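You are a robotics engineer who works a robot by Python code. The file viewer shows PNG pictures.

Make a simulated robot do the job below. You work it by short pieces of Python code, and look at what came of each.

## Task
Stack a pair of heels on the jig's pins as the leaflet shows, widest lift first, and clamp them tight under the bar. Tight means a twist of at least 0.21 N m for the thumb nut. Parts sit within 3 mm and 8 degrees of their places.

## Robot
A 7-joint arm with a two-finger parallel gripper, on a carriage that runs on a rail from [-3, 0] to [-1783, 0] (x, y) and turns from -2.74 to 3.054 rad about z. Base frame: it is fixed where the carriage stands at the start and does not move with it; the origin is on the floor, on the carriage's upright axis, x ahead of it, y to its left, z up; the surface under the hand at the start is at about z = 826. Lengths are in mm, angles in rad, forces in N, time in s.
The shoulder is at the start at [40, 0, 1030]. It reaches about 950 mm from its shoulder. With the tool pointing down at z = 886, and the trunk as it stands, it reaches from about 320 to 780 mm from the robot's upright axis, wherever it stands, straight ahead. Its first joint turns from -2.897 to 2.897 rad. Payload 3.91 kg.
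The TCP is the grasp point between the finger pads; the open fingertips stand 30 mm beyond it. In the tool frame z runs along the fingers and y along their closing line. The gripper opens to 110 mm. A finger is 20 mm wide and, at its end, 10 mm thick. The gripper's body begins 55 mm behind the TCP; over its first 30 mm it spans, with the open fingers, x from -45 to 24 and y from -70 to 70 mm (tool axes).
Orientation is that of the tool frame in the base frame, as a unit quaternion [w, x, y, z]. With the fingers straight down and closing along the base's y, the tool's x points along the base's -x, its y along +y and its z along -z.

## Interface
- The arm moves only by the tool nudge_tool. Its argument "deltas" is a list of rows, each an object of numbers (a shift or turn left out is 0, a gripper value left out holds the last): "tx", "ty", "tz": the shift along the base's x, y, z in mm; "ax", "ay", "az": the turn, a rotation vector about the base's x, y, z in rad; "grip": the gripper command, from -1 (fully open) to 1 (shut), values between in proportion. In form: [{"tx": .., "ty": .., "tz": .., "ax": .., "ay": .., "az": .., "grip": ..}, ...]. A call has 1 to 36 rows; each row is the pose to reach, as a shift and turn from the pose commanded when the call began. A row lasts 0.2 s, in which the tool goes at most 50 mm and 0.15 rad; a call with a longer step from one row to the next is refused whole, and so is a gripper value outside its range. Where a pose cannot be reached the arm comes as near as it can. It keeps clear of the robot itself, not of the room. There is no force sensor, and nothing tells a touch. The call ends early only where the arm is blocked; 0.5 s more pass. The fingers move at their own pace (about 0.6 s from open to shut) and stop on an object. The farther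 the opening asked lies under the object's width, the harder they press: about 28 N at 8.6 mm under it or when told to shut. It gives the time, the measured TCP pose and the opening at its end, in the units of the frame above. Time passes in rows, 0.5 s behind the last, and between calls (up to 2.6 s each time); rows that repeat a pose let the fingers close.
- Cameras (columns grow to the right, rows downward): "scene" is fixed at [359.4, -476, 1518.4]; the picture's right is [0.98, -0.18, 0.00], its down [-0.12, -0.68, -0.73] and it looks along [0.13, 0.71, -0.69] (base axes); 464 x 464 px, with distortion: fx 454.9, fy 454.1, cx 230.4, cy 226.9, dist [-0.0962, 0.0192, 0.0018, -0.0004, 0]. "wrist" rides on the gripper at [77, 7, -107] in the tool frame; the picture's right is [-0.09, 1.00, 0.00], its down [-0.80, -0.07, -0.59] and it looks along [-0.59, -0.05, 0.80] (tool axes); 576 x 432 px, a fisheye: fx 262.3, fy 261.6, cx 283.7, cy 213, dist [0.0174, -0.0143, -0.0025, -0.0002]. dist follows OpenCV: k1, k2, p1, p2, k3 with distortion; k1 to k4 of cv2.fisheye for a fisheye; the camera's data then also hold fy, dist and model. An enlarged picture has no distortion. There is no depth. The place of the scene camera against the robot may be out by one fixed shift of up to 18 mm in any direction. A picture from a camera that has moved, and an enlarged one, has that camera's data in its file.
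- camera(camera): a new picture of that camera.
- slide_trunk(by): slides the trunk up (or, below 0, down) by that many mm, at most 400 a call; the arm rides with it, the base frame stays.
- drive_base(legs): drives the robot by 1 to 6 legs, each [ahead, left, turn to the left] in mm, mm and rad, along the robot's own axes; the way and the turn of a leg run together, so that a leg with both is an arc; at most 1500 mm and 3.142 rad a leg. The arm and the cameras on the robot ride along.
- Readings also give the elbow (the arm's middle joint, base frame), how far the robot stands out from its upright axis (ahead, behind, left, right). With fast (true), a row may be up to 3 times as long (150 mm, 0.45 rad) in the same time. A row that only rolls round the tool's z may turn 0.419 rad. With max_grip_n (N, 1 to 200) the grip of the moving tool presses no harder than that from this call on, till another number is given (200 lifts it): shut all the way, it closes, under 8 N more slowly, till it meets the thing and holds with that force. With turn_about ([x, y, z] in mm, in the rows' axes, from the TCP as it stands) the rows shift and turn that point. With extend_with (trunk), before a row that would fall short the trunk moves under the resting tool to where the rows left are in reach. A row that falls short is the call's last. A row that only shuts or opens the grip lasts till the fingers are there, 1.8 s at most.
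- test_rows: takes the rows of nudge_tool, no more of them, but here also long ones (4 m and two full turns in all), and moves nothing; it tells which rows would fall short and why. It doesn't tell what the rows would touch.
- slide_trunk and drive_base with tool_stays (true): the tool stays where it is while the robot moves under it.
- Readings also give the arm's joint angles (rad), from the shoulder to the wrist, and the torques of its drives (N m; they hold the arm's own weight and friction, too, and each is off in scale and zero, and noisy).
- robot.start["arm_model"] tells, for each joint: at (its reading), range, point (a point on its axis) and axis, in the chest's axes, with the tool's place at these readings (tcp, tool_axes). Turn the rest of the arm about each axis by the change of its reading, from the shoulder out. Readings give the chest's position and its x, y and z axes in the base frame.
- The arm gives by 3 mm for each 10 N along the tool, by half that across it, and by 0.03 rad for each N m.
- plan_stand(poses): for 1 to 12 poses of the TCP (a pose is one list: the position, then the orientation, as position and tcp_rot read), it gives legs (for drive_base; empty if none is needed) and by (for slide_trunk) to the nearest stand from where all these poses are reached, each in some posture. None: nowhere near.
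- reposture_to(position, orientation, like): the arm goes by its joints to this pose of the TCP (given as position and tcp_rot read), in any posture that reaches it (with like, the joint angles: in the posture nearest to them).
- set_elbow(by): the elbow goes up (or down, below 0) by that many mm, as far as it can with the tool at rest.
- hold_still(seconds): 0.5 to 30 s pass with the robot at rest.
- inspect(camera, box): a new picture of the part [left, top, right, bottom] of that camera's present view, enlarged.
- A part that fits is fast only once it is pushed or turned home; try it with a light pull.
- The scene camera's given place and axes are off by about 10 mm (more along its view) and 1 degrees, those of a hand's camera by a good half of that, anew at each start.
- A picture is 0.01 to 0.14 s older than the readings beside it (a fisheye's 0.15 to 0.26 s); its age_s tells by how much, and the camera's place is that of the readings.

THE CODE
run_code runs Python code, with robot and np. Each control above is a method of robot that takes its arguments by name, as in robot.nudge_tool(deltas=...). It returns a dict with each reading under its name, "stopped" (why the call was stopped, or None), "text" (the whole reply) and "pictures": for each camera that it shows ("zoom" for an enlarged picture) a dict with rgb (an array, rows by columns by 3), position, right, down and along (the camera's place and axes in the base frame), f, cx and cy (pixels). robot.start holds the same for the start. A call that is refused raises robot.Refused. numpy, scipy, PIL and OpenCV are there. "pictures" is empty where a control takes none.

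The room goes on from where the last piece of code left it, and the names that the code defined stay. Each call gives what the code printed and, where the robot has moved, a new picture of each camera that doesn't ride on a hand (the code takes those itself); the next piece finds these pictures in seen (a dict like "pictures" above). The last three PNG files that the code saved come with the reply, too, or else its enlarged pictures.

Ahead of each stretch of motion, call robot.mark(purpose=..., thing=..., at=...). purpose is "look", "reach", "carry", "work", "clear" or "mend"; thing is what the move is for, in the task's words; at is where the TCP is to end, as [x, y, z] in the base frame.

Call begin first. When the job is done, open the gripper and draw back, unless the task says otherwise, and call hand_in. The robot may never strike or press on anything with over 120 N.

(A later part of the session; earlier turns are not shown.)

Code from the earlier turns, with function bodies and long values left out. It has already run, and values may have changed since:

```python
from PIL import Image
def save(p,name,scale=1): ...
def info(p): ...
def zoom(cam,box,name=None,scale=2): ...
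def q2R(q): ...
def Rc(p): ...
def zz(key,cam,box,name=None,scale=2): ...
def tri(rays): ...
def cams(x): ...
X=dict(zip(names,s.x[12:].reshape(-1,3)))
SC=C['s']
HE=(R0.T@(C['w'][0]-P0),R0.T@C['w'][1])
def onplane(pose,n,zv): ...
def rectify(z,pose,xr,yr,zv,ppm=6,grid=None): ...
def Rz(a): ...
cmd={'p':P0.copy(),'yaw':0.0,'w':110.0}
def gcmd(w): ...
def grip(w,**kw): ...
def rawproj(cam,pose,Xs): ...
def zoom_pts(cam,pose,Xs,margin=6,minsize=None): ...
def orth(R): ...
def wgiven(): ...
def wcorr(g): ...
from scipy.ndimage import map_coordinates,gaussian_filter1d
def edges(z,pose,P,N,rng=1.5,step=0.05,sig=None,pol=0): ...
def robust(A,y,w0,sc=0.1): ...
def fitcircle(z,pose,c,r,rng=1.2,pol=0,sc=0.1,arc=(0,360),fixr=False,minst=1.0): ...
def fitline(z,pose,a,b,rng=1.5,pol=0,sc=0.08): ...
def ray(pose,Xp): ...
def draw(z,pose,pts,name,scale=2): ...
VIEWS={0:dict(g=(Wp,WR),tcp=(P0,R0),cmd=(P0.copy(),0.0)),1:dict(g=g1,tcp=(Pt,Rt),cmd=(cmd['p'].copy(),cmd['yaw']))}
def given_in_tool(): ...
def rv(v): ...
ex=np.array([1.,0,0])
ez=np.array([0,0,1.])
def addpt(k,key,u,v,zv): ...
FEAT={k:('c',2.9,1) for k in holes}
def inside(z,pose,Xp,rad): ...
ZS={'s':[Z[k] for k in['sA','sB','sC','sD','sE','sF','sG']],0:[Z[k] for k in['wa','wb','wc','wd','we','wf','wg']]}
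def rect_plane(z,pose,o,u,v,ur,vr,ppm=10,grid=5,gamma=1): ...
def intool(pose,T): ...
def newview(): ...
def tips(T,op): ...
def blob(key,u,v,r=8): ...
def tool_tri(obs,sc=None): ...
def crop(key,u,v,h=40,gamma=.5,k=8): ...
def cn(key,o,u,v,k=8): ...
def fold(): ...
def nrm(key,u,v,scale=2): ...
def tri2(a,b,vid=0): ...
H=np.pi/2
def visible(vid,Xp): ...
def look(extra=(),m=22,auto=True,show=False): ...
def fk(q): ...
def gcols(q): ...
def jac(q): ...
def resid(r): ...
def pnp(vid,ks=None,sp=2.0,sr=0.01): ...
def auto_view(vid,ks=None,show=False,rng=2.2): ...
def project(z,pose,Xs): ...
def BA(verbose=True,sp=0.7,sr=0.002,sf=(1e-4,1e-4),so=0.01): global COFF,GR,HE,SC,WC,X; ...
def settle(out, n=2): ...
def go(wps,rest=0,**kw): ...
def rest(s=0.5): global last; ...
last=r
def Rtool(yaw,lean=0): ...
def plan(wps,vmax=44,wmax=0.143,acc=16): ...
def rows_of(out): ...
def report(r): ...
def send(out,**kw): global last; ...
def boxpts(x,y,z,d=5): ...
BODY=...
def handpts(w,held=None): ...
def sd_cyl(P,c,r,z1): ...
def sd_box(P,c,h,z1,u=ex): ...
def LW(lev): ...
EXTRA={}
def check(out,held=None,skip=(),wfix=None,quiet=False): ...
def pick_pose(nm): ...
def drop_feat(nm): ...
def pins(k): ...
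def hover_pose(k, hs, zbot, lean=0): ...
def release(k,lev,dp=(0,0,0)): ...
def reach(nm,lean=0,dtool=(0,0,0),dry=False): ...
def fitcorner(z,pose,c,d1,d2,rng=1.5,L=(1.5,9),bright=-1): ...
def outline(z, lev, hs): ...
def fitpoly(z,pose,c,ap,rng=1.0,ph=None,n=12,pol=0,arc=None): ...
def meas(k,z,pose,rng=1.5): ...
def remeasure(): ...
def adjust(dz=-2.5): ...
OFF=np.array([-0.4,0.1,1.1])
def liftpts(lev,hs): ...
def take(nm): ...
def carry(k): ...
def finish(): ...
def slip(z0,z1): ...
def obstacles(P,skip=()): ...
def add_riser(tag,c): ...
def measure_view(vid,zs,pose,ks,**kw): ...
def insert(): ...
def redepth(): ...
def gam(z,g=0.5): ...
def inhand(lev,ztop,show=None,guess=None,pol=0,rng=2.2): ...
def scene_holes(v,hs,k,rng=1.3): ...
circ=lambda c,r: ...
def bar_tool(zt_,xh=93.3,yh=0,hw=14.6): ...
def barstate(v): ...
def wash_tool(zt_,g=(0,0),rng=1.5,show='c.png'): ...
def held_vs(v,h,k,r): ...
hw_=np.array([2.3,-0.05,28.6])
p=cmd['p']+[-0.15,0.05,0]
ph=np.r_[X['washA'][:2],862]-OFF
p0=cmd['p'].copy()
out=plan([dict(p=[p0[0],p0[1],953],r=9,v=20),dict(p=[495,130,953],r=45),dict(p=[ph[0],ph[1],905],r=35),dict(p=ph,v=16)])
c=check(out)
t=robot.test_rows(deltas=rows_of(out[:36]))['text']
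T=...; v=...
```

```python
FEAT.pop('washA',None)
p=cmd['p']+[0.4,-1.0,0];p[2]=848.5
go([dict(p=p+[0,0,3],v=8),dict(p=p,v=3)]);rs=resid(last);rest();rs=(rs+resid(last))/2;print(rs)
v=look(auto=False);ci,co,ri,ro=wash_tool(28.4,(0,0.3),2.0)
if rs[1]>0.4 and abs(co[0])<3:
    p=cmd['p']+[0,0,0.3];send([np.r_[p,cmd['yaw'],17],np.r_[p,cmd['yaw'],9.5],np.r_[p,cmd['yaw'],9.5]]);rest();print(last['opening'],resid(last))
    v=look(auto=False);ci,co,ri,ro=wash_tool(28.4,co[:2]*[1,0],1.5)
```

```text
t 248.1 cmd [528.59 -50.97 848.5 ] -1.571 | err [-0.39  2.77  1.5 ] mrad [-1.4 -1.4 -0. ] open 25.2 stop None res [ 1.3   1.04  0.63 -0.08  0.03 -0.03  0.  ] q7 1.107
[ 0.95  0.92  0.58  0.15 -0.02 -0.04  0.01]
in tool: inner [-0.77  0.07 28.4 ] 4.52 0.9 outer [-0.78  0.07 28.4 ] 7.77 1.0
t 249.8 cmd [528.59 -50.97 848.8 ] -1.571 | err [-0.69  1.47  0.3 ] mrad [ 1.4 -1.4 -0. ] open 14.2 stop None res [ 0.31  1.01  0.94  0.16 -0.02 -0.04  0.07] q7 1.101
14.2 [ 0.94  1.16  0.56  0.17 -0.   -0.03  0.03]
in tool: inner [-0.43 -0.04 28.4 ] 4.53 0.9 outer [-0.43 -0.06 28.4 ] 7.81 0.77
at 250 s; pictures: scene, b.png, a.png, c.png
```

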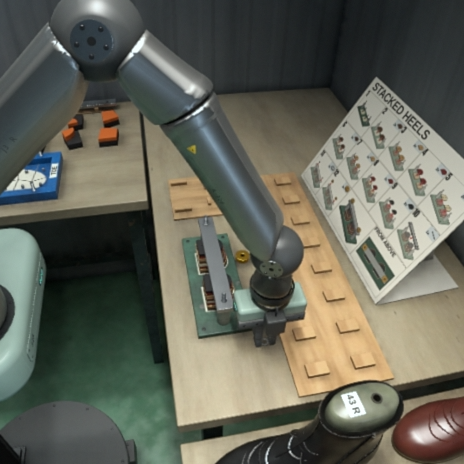

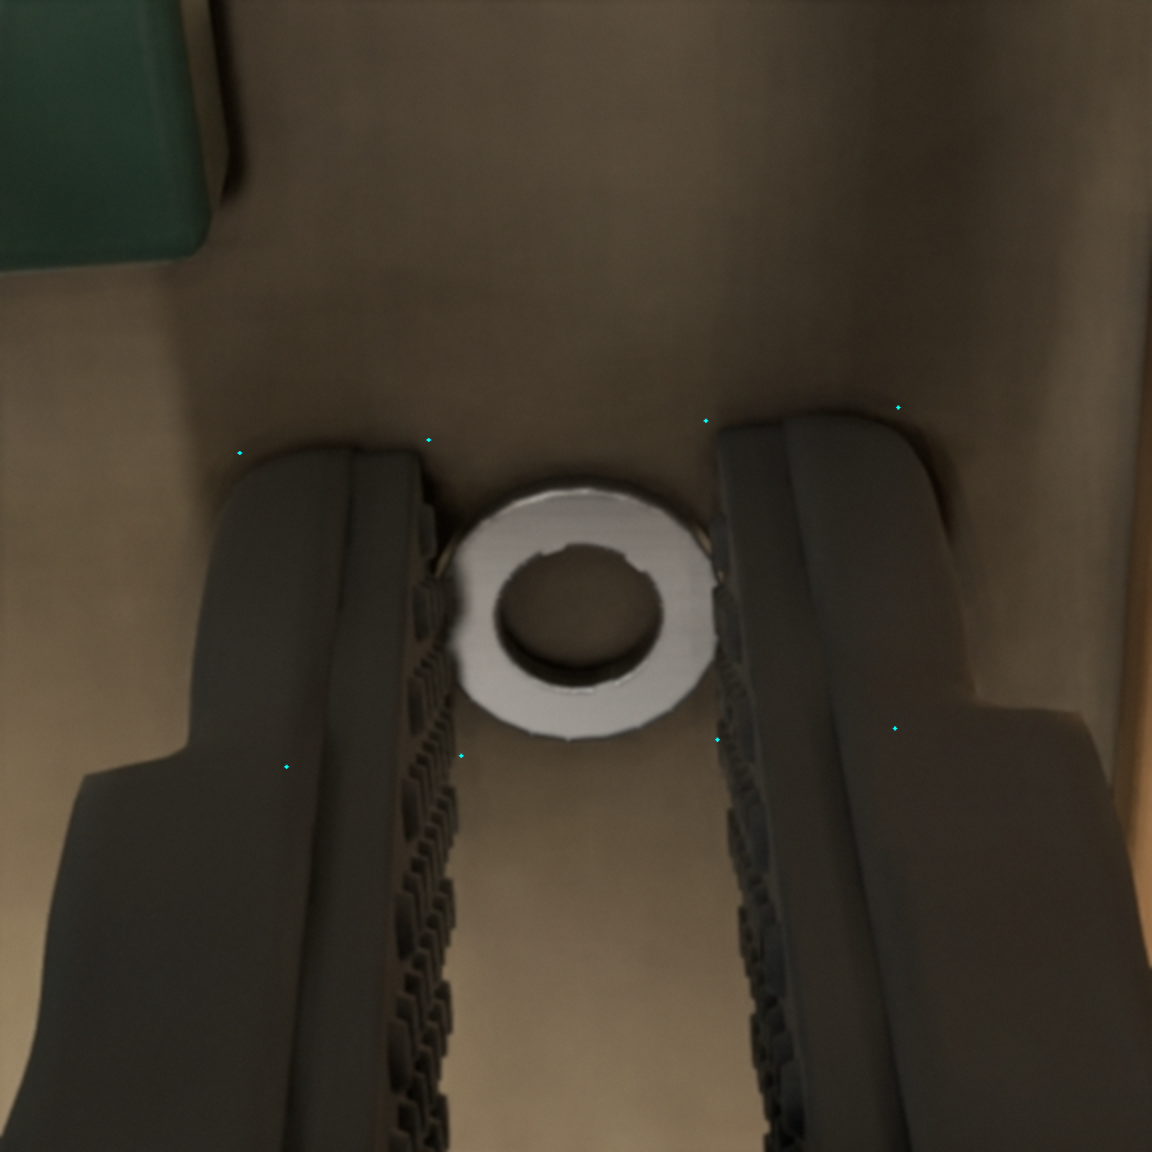

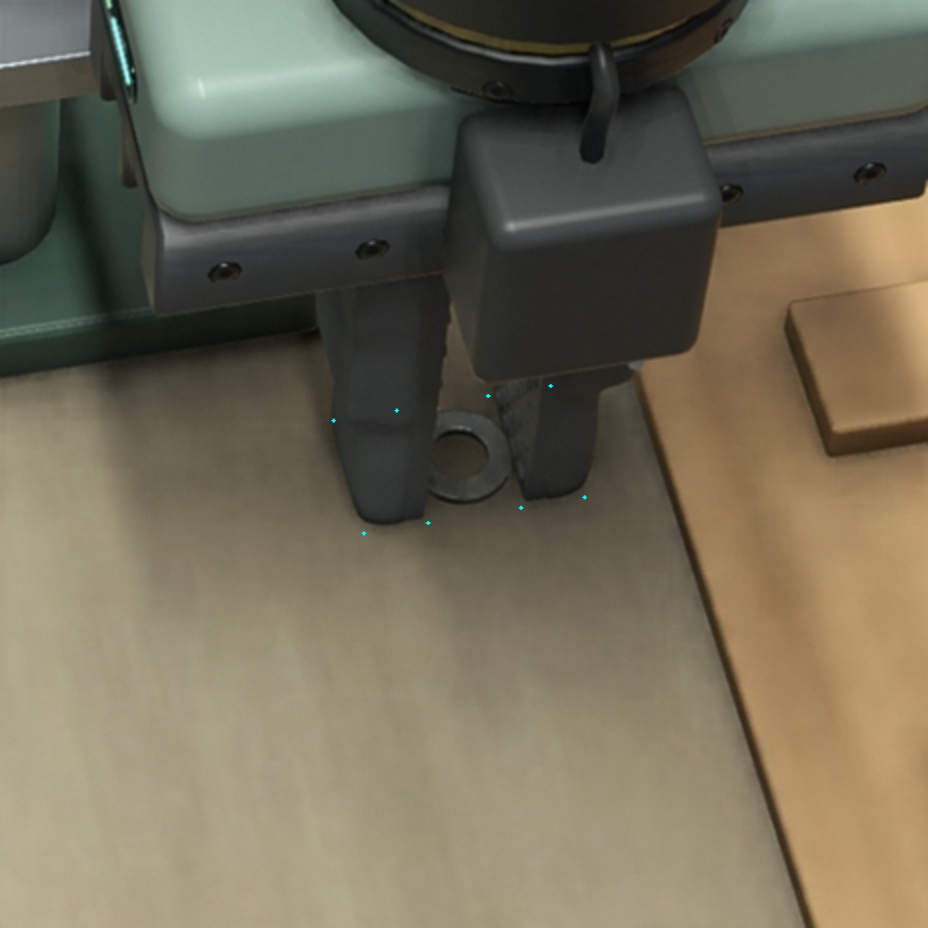

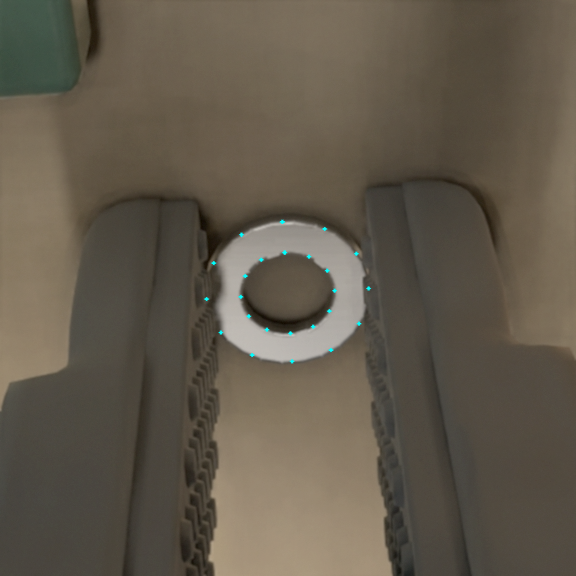

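```python
hw_=np.array([-0.45,-0.05,28.5]);ph=X['studN']-Rtool(-H)@hw_;ph[2]=943.3;p0=cmd['p'].copy();print(ph)
out=plan([dict(p=[p0[0],p0[1],915],r=35,v=26),dict(p=[492,-24,956],r=25),dict(p=ph+[1.5,-1,9],r=7,v=22),dict(p=ph,v=5)])
c=check(out,circ(hw_+[0,0,1.6],8),wfix=15);print(np.round(out,1));assert c>1.5
robot.mark(purpose='carry',thing='washer, onto the near stud',at=[ph[0],ph[1],921.5]);send(out);rest();v=look([X['studN']]);T=VIEWS[v]['T']
ci,co,ri,ro=wash_tool(28.4,hw_[:2],1.0);a,b,t=held_vs(v,hw_,'studN',4.3)
```

```text
[462.14   0.46 943.3 ]
rows 8 clear [('studN', (4.5, 7)), ('bar', (18.0, 0)), ('postN', (30.0, 0)), ('nutN', (37.3, 0))]
[[528.6 -51.  859.3  -1.6   9.5   0. ]
 [528.6 -51.  881.8  -1.6   9.5   0. ]
 [524.7 -48.1 909.   -1.6   9.5   0. ]
 [508.4 -36.1 937.6  -1.6   9.5   0. ]
 [487.8 -20.4 953.2  -1.6   9.5   0. ]
 [471.4  -6.9 953.3  -1.6   9.5   0. ]
 [463.1  -0.2 948.   -1.6   9.5   0. ]
 [462.1   0.5 943.3  -1.6   9.5   0. ]]
t 252.2 cmd [462.14   0.46 943.3 ] -1.571 | err [0.56 0.14 0.6 ] mrad [ 1.4 -1.4  1.4] open 14.2 stop None res [ 0.53 -0.23  1.   -0.57  0.07 -0.05 -0.01] q7 1.281
view 80 n 11 rms 0.69 T [462.23   0.9  943.37] T-cmd [0.09 0.44 0.07] mrad [ 4.87 -1.27  1.87] sd [0.26 0.61 0.32] T-cam [-0.25 -0.61  0.55]
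in tool: inner [-0.07  0.08 28.4 ] 3.94 0.69 outer [-0.4  -0.05 28.4 ] 7.76 0.71
wrist [0.13 0.57 3.77] scene [0.15 1.11 3.77] 4.28 0.77 tri [0.12 0.8  4.15] [0.02 0.02] tri in tool [-0.22 -0.07 28.12]
at 253 s; pictures: scene, b.png, c.png, a.png
```

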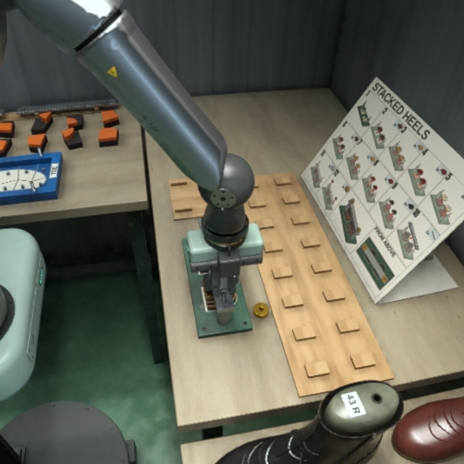

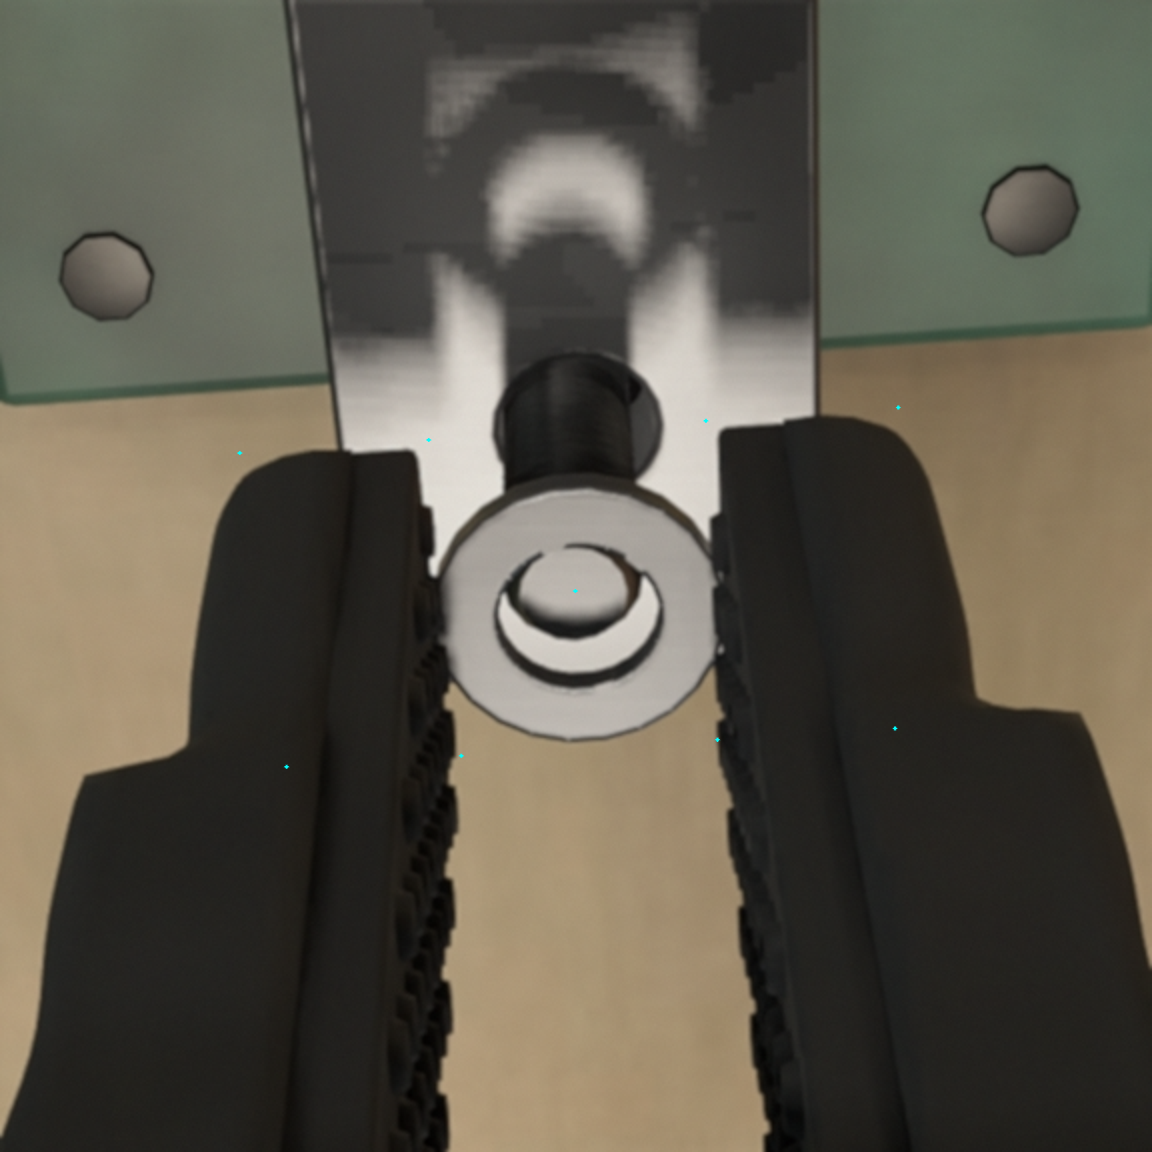

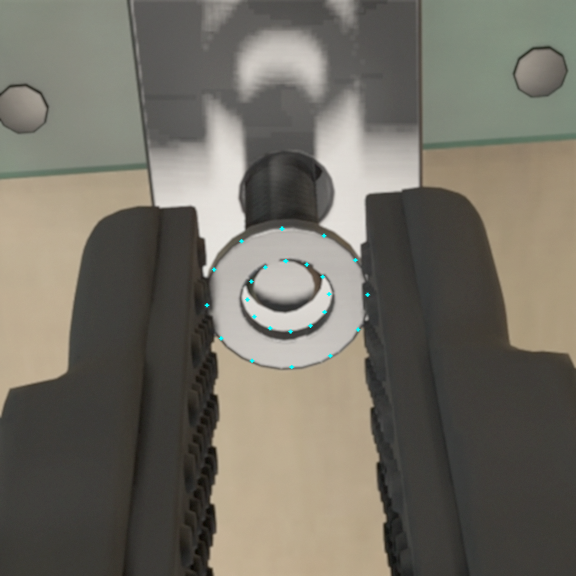

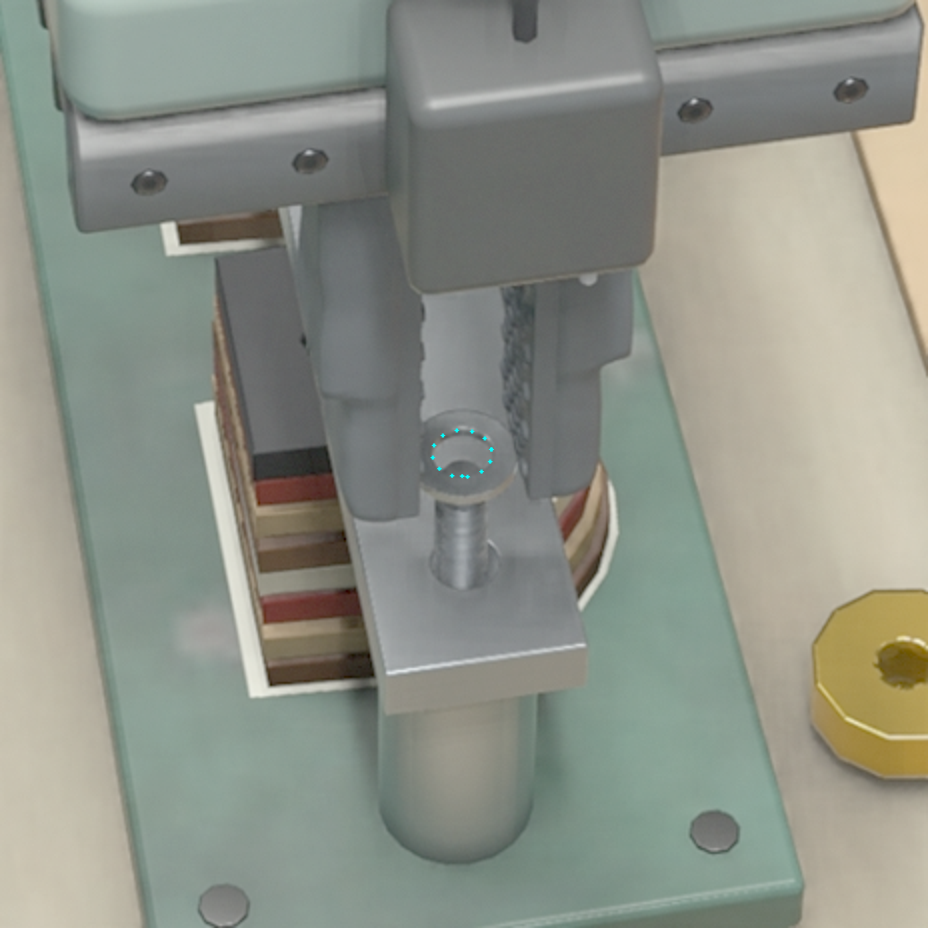

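```python
p=cmd['p']+[-0.1,-0.7,0]
go([dict(p=p-[0,0,1],v=2,r=.5),dict(p=[p[0],p[1],936],v=3),dict(p=[p[0]+.1,p[1]+.2,925],v=7),dict(p=[p[0]+.1,p[1]+.2,921.3],v=3.5)]);rest();v=look([X['studN']]);T=VIEWS[v]['T'];print(resid(last),T[0]+T[1]@hw_-X['studN'])
```

```text
t 254.4 cmd [462.14  -0.04 921.3 ] -1.571 | err [-1.44 -0.16 -0.7 ] mrad [ 1.4 -1.4  1.4] open 14.2 stop None res [-0.12 -0.58  0.44 -0.54 -0.05  0.15  0.11] q7 1.246
view 81 n 8 rms 0.67 T [461.55   0.48 922.06] T-cmd [-0.59  0.52  0.76] mrad [-0.14 -0.57  1.15] sd [0.27 0.54 0.3 ] T-cam [ 0.5  -0.3  -0.85]
[ 0.38 -0.18  0.35 -0.67  0.06  0.03  0.08] [ -0.57   0.01 -17.54]
at 255 s; pictures: scene, b.png, a.png
```

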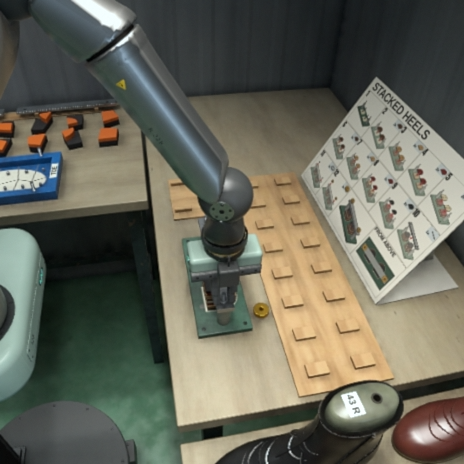

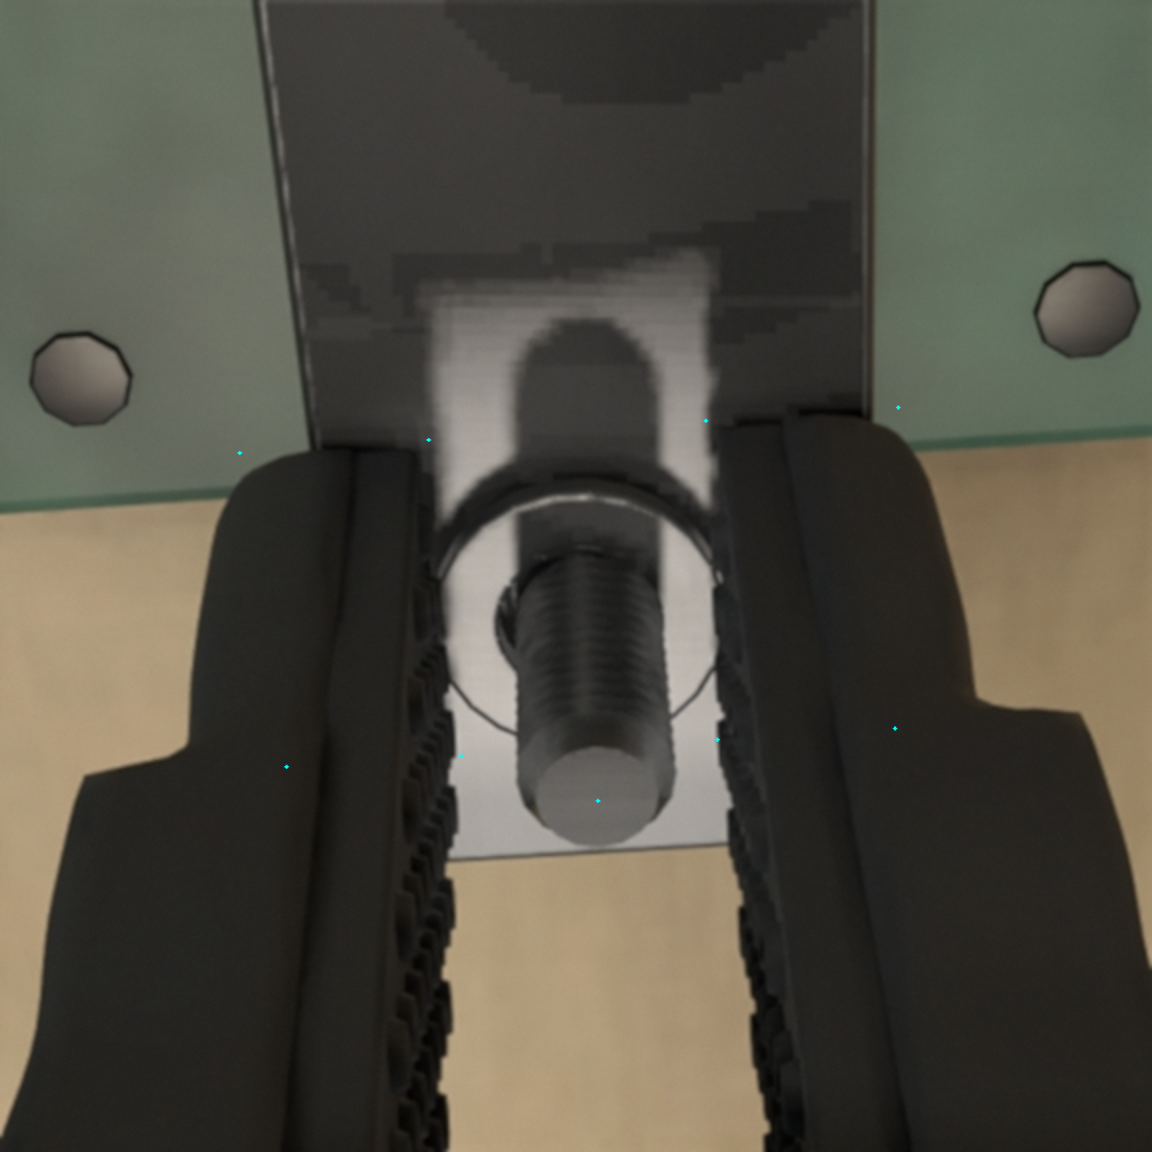

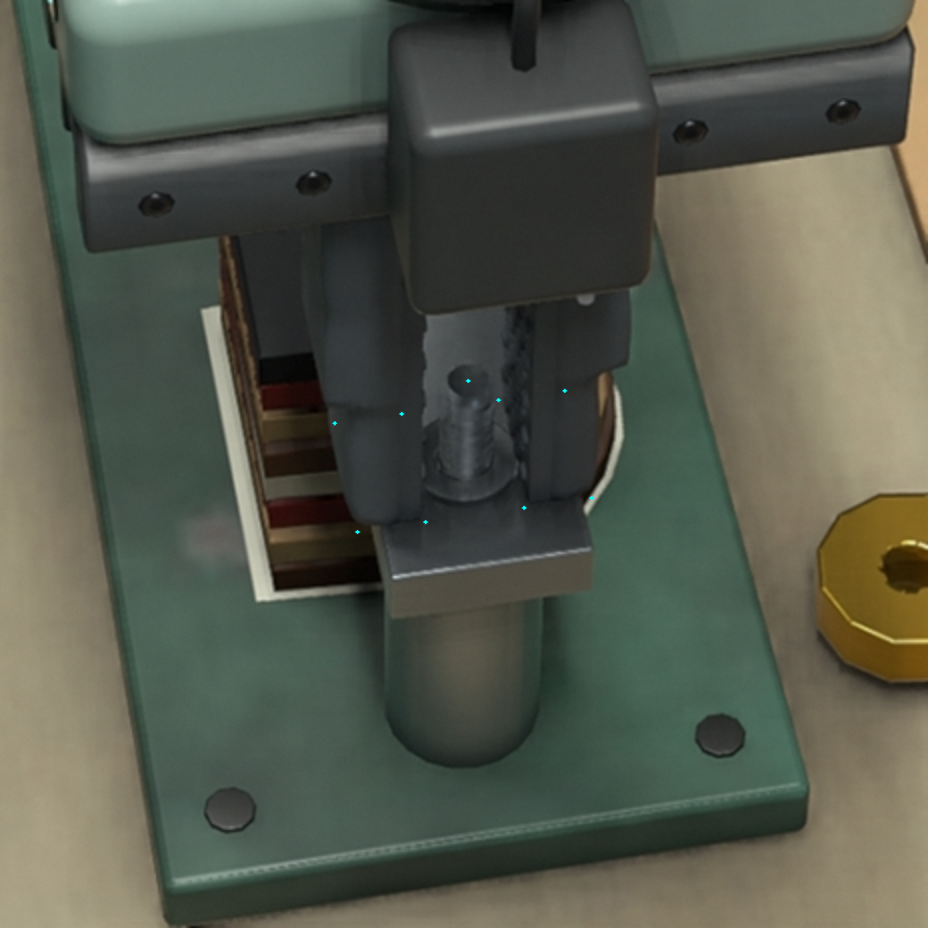

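```python
V81=VIEWS[v]
robot.mark(purpose='clear',thing='washer on the near stud',at=list(cmd['p']));grip(26);rest()
print([ (j['range'],j['at']) for j in robot.start['arm_model']['joints']] if 'joints' in robot.start['arm_model'] else robot.start['arm_model'])
B=BODY[BODY[:,0]>30];print(B.min(0),B.max(0));print(last['joint angles'])
z=zoom_pts('scene',SC,np.array([X['nutN']]),4)
im1=rect_plane(z,SC,np.r_[X['nutN'][0],X['nutN'][1]-14,0],ex,-ez,(-25,25),(-845,-812),ppm=14,grid=5,gamma=.6)
im2=rect_plane(V81['zw'],V81['pose'],np.r_[X['studN'][0],X['studN'][1]+4,0],ex,-ez,(-8,8),(-914,-890),ppm=30,grid=5,gamma=.5)
Image.fromarray(im1).save('a.png');Image.fromarray(im2).save('b.png')
pr=im2[:,200:280].astype(float).mean((1,2))[150:600];pr-=gaussian_filter1d(pr,30);F=np.abs(np.fft.rfft(pr*np.hanning(len(pr)),8192));f_=np.fft.rfftfreq(8192,1/30);print('pitch',1/f_[np.argmax(F*(f_>.3))])
for k in('nutN','nutF'):
    for vv in (69,74,76,77,80):
        Vv=VIEWS[vv]
        if visible(vv,X[k]):
            zz=[z_ for z_ in ZS.get(vv,[]) if inside(z_,Vv['pose'],X[k],15)]
            if zz: c,ap,q,ph_=fitpoly(zz[0],Vv['pose'],X[k],13.9);print(k,vv,c,round(ap,2),round(q,2),round(np.degrees(ph_),1))
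```

```text
t 255.4 cmd [462.14  -0.04 921.3 ] -1.571 | err [-1.44  0.04 -0.2 ] mrad [ 1.4 -1.4  1.4] open 26.4 stop None res [ 0.4  -0.28  0.52 -0.55  0.05  0.03  0.1 ] q7 1.248
{'at': [-0.31748, 0.03683, 0.01449, 1.80729, -0.00052, 1.29765, 0.33196], 'range': [[-2.86234, 2.86234], [-1.46608, 2.05949], [-2.56563, 2.56563], [0.03491, 2.56563], [-2.86234, 2.86234], [-2.00713, 2.00713], [-3.00197, 3.00197]], 'point': [[40.0, 0.0, -160.0], [40.0, 0.0, 0.0], [44.0, 1.3, 113.9], [89.0, 16.7, 378.4], [203.5, 56.1, 383.7], [426.4, 133.0, 317.6], [426.4, 132.9, 247.6]], 'axis': [[0.0, 0.0, -1.0], [-0.3121, 0.9501, 0.0], [0.035, 0.0115, 0.9993], [-0.3258, 0.9454, 0.0005], [0.9103, 0.3138, -0.2699], [-0.3259, 0.9454, -0.0001], [-0.0001, -0.0001, -1.0]], 'slides': [False, False, False, False, False, False, False], 'tcp': [426.3, 132.9, 112.6], 'tool_axes': [[-1.0, -0.0001, 0.0001], [-0.0001, 1.0, -0.0001], [-0.0001, -0.0001, -1.0]]}
[  55.  -25. -135.] [105.  30. -85.]
[-0.354, 0.49, -0.417, 2.136, 0.36, 0.579, 1.248]
pitch 1.2468797564687977
nutN 69 [536.03  10.16 834.49] 14.44 0.45 19.0
nutN 77 [535.75  10.89 834.49] 13.85 0.99 21.0
nutN 80 [535.63  10.59 834.49] 13.95 1.0 21.0
nutF 69 [529.84 150.79 834.5 ] 13.95 1.0 13.0
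nutF 74 [530.04 150.51 834.5 ] 14.43 0.83 13.0
nutF 76 [529.99 150.63 834.5 ] 14.4 0.85 13.0
at 256 s; pictures: scene, a.png, b.png
```

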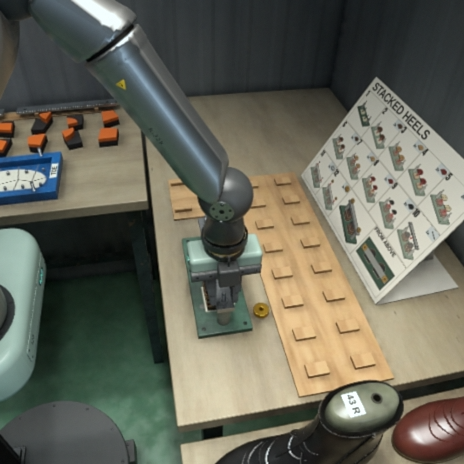

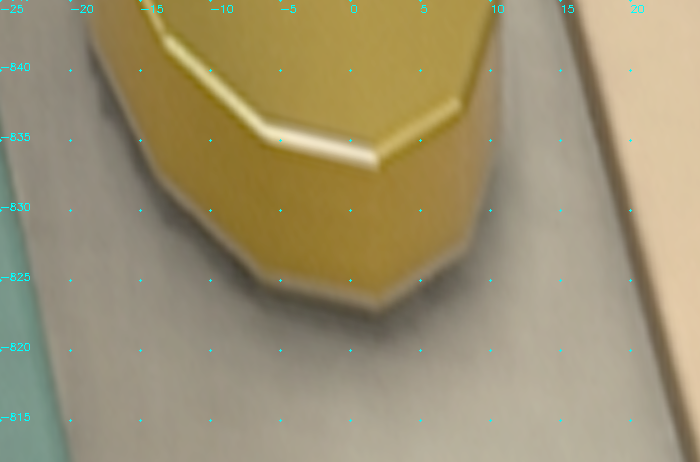

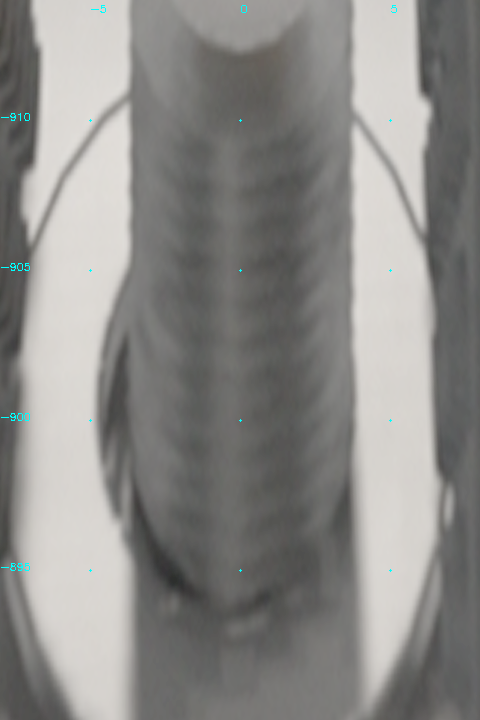

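```python
X['nutN'][:2]=[535.72,10.85];yn=np.radians(-9);ph=np.r_[X['nutN'][:2],872]-OFF;p0=cmd['p'].copy()
out=plan([dict(p=[p0[0],p0[1],952],r=9,v=20,yaw=-H+.15),dict(p=[515,8,950],r=28,yaw=-H+.75,w=34),dict(p=ph+[0,0,25],r=22,yaw=yn-.1,w=38),dict(p=ph,yaw=yn,v=14)])
c=check(out);print(np.round(out,2));t=robot.test_rows(deltas=rows_of(out[:36]))['text'];print(t)
def nut_tool(zt_,g=(0,0),ph=None,rng=1.2,show='c.png'):
    h=np.array([g[0],g[1],zt_],float);z=gam(zoom_pts('wrist',HE,circ(h,15),8),.7)
    c,ap,q,ph=fitpoly(z,HE,h,13.9,rng);ci,ri,qi=fitcircle(z,HE,c,4.1,.9)
    a=ph+np.radians(15+30*np.arange(12));draw(z,HE,np.vstack([c+ap/np.cos(np.radians(15))*np.c_[np.cos(a),np.sin(a),0*a],circ(ci,ri)]),show,1)
    print('nut in tool',c,'ap',round(ap,2),round(q,2),'phase',round(np.degrees(ph),1),'bore',ci,round(ri,2),round(qi,2));return c,ap,ph,ci
if c>1.5 and 'every row' in t:
    robot.mark(purpose='reach',thing='thumb nut for the near stud',at=list(np.r_[X['nutN'][:2],854.5]));send(out);rest();v=look();T=VIEWS[v]['T']
    c,ap,ph_,ci=nut_tool(T[0][2]-834.5,((X['nutN']-T[0])@T[1])[:2]);print(T[0]+T[1]@c)
```

```text
rows 14 clear [('bar', (2.4, 0)), ('nutN', (7.7, 13)), ('studN', (9.0, 1)), ('postN', (12.5, 0))]
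[[462.14  -0.04 928.83  -1.53  26.     0.  ]
 [462.14  -0.04 941.67  -1.47  26.     0.  ]
 [464.19   0.28 951.85  -1.4   26.31   0.  ]
 [474.63   1.86 951.53  -1.28  27.89   0.  ]
 [486.79   3.71 951.07  -1.14  29.73   0.  ]
 [498.96   5.56 950.61  -1.    31.57   0.  ]
 [510.82   7.36 949.58  -0.86  33.38   0.  ]
 [518.53   8.46 940.96  -0.73  34.67   0.  ]
 [523.7    9.13 927.71  -0.59  35.65   0.  ]
 [528.88   9.81 914.46  -0.45  36.63   0.  ]
 [533.51  10.41 902.57  -0.33  37.51   0.  ]
 [535.78  10.71 889.37  -0.24  37.94   0.  ]
 [536.12  10.75 876.71  -0.18  38.     0.  ]
 [536.12  10.75 870.9   -0.16  38.     0.  ]]
every row is in reach
t 259.2 cmd [536.12  10.75 870.9 ] -0.157 | err [-1.62 -0.85 -0.6 ] mrad [-4.   0.3 -1.1] open 37.6 stop None res [ 0.17 -0.69  0.51 -0.38  0.05 -0.04  0.1 ] q7 0.12
view 82 n 8 rms 0.53 T [534.99  10.88 871.35] T-cmd [-1.13  0.13  0.45] mrad [-3.71  5.55 -1.83] sd [0.12 0.23 0.61] T-cam [ 1.05  1.33 -0.61]
nut in tool [-1.2   0.28 36.85] ap 14.44 0.57 phase 1.0 bore [-1.44  0.02 36.85] 4.69 0.5
[536.01  10.83 834.49]
at 260 s; pictures: scene, b.png, a.png, c.png
```

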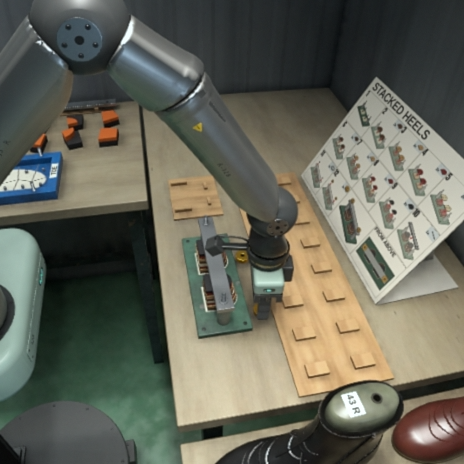

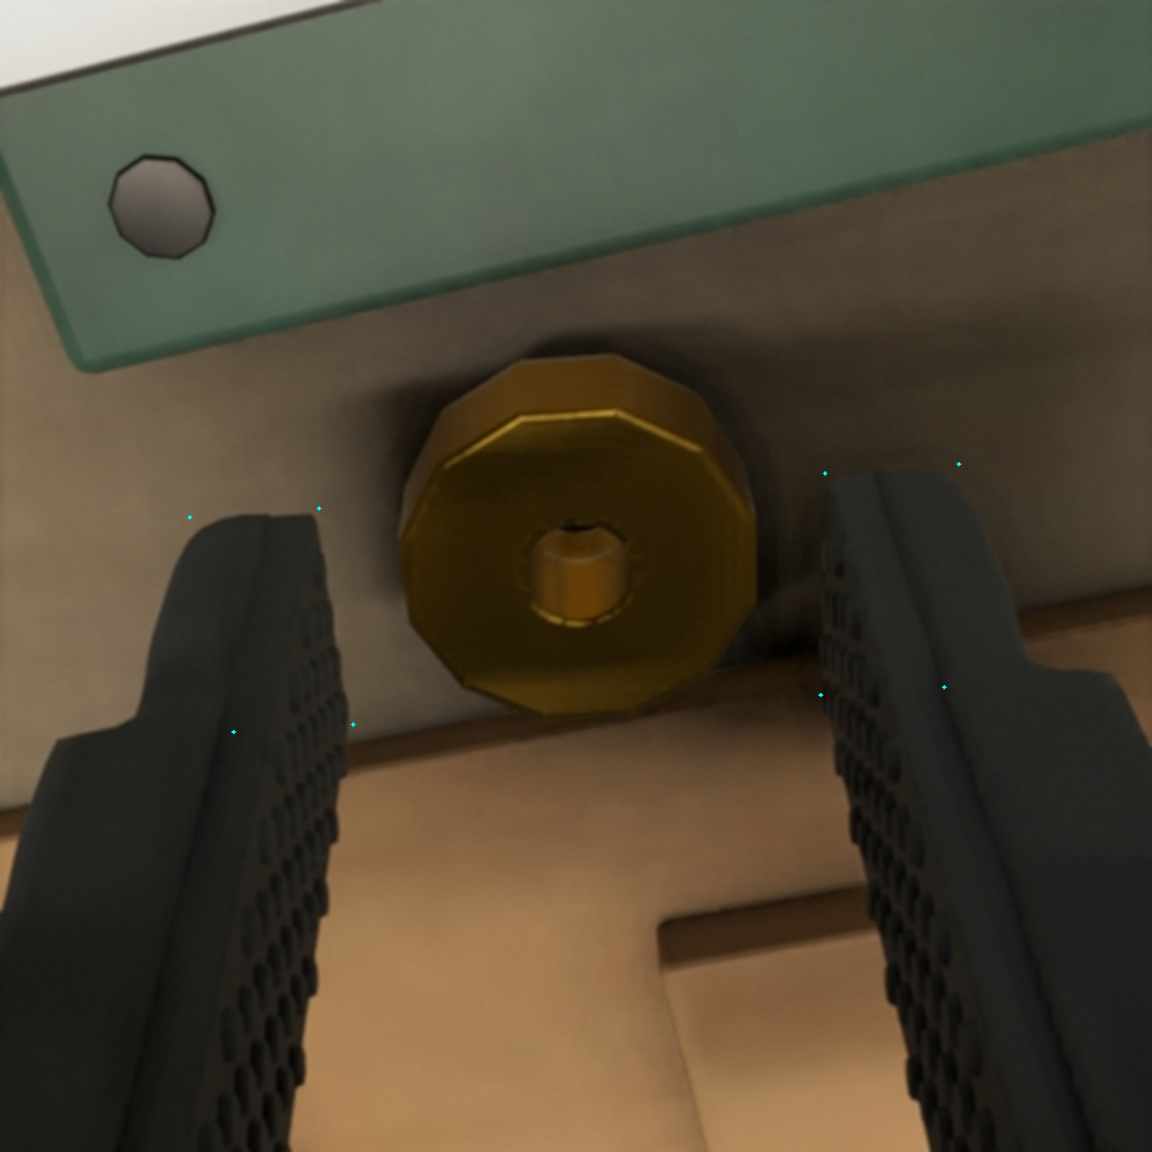

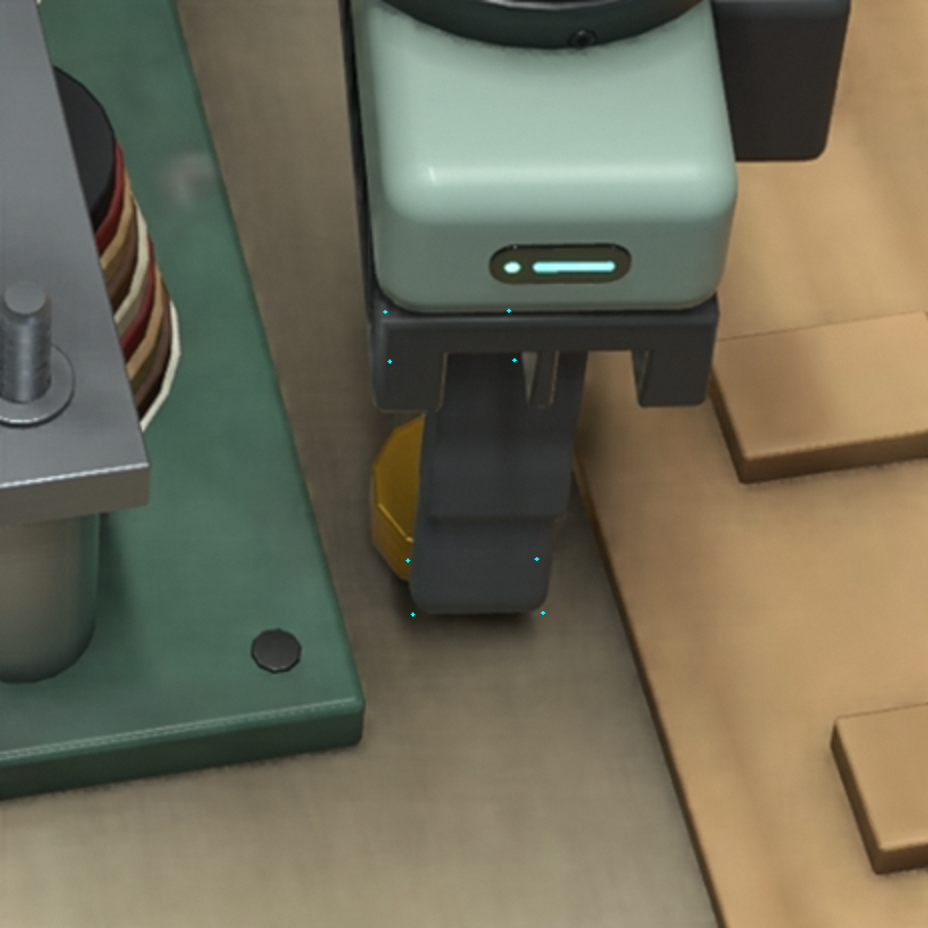

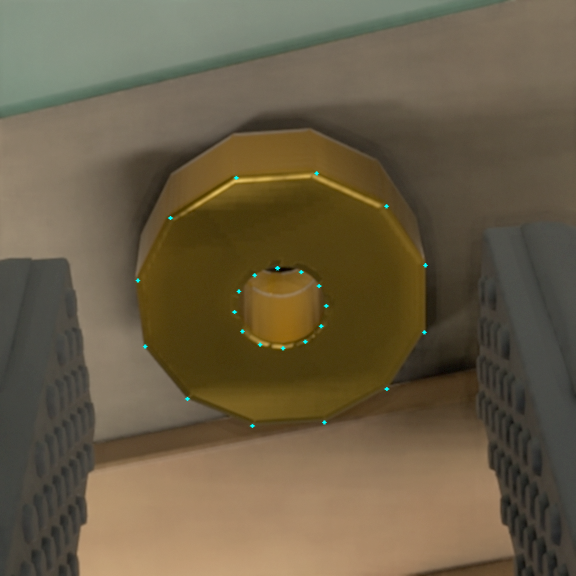

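```python
FEAT.pop('nutN',None);EXTRA.pop('nutN',None)
p=cmd['p']+[0.6,0.1,0];p[2]=853.6
go([dict(p=p+[0,0,3],v=10,w=36),dict(p=p,v=3)]);rest();v=look();T=VIEWS[v]['T']
def nut_tool(zt_,g=(0,0),rng=1.0,show='c.png',arc=None):
    h=np.array([g[0],g[1],zt_],float);z=gam(zoom_pts('wrist',HE,circ(h,15),8),.6)
    c,ap,q,ph=fitpoly(z,HE,h,14.25,rng,arc=arc);ci,ri,qi=fitcircle(z,HE,c,4.5,.8)
    a=ph+np.radians(15+30*np.arange(12));draw(z,HE,np.vstack([c+ap/np.cos(np.radians(15))*np.c_[np.cos(a),np.sin(a),0*a],circ(ci,ri)]),show,2)
    print('nut in tool',c,'ap',round(ap,2),round(q,2),'phase',round(np.degrees(ph),1),'bore',ci,round(ri,2),round(qi,2));return c,ap,ph,ci
print((X['nutN']-T[0])@T[1]);c,ap,ph_,ci=nut_tool(T[0][2]-834.5,((X['nutN']-T[0])@T[1])[:2])
```

```text
t 260.8 cmd [536.72  10.85 853.6 ] -0.157 | err [ 0.08 -0.85  0.6 ] mrad [-4.   0.3 -3.1] open 35.6 stop None res [ 0.19 -0.06  0.51 -0.69  0.05  0.07  0.07] q7 0.12
view 83 n 8 rms 0.4 T [537.03  11.22 853.53] T-cmd [ 0.31  0.37 -0.07] mrad [-2.45  3.62 -1.37] sd [0.16 0.24 0.58] T-cam [ 0.48 -0.41  0.06]
[ 1.18 -0.52 19.05]
nut in tool [ 0.95 -0.58 19.03] ap 14.38 0.65 phase 0.0 bore [ 0.8  -0.62 19.03] 4.77 0.6
at 261 s; pictures: scene, b.png, a.png, c.png
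```

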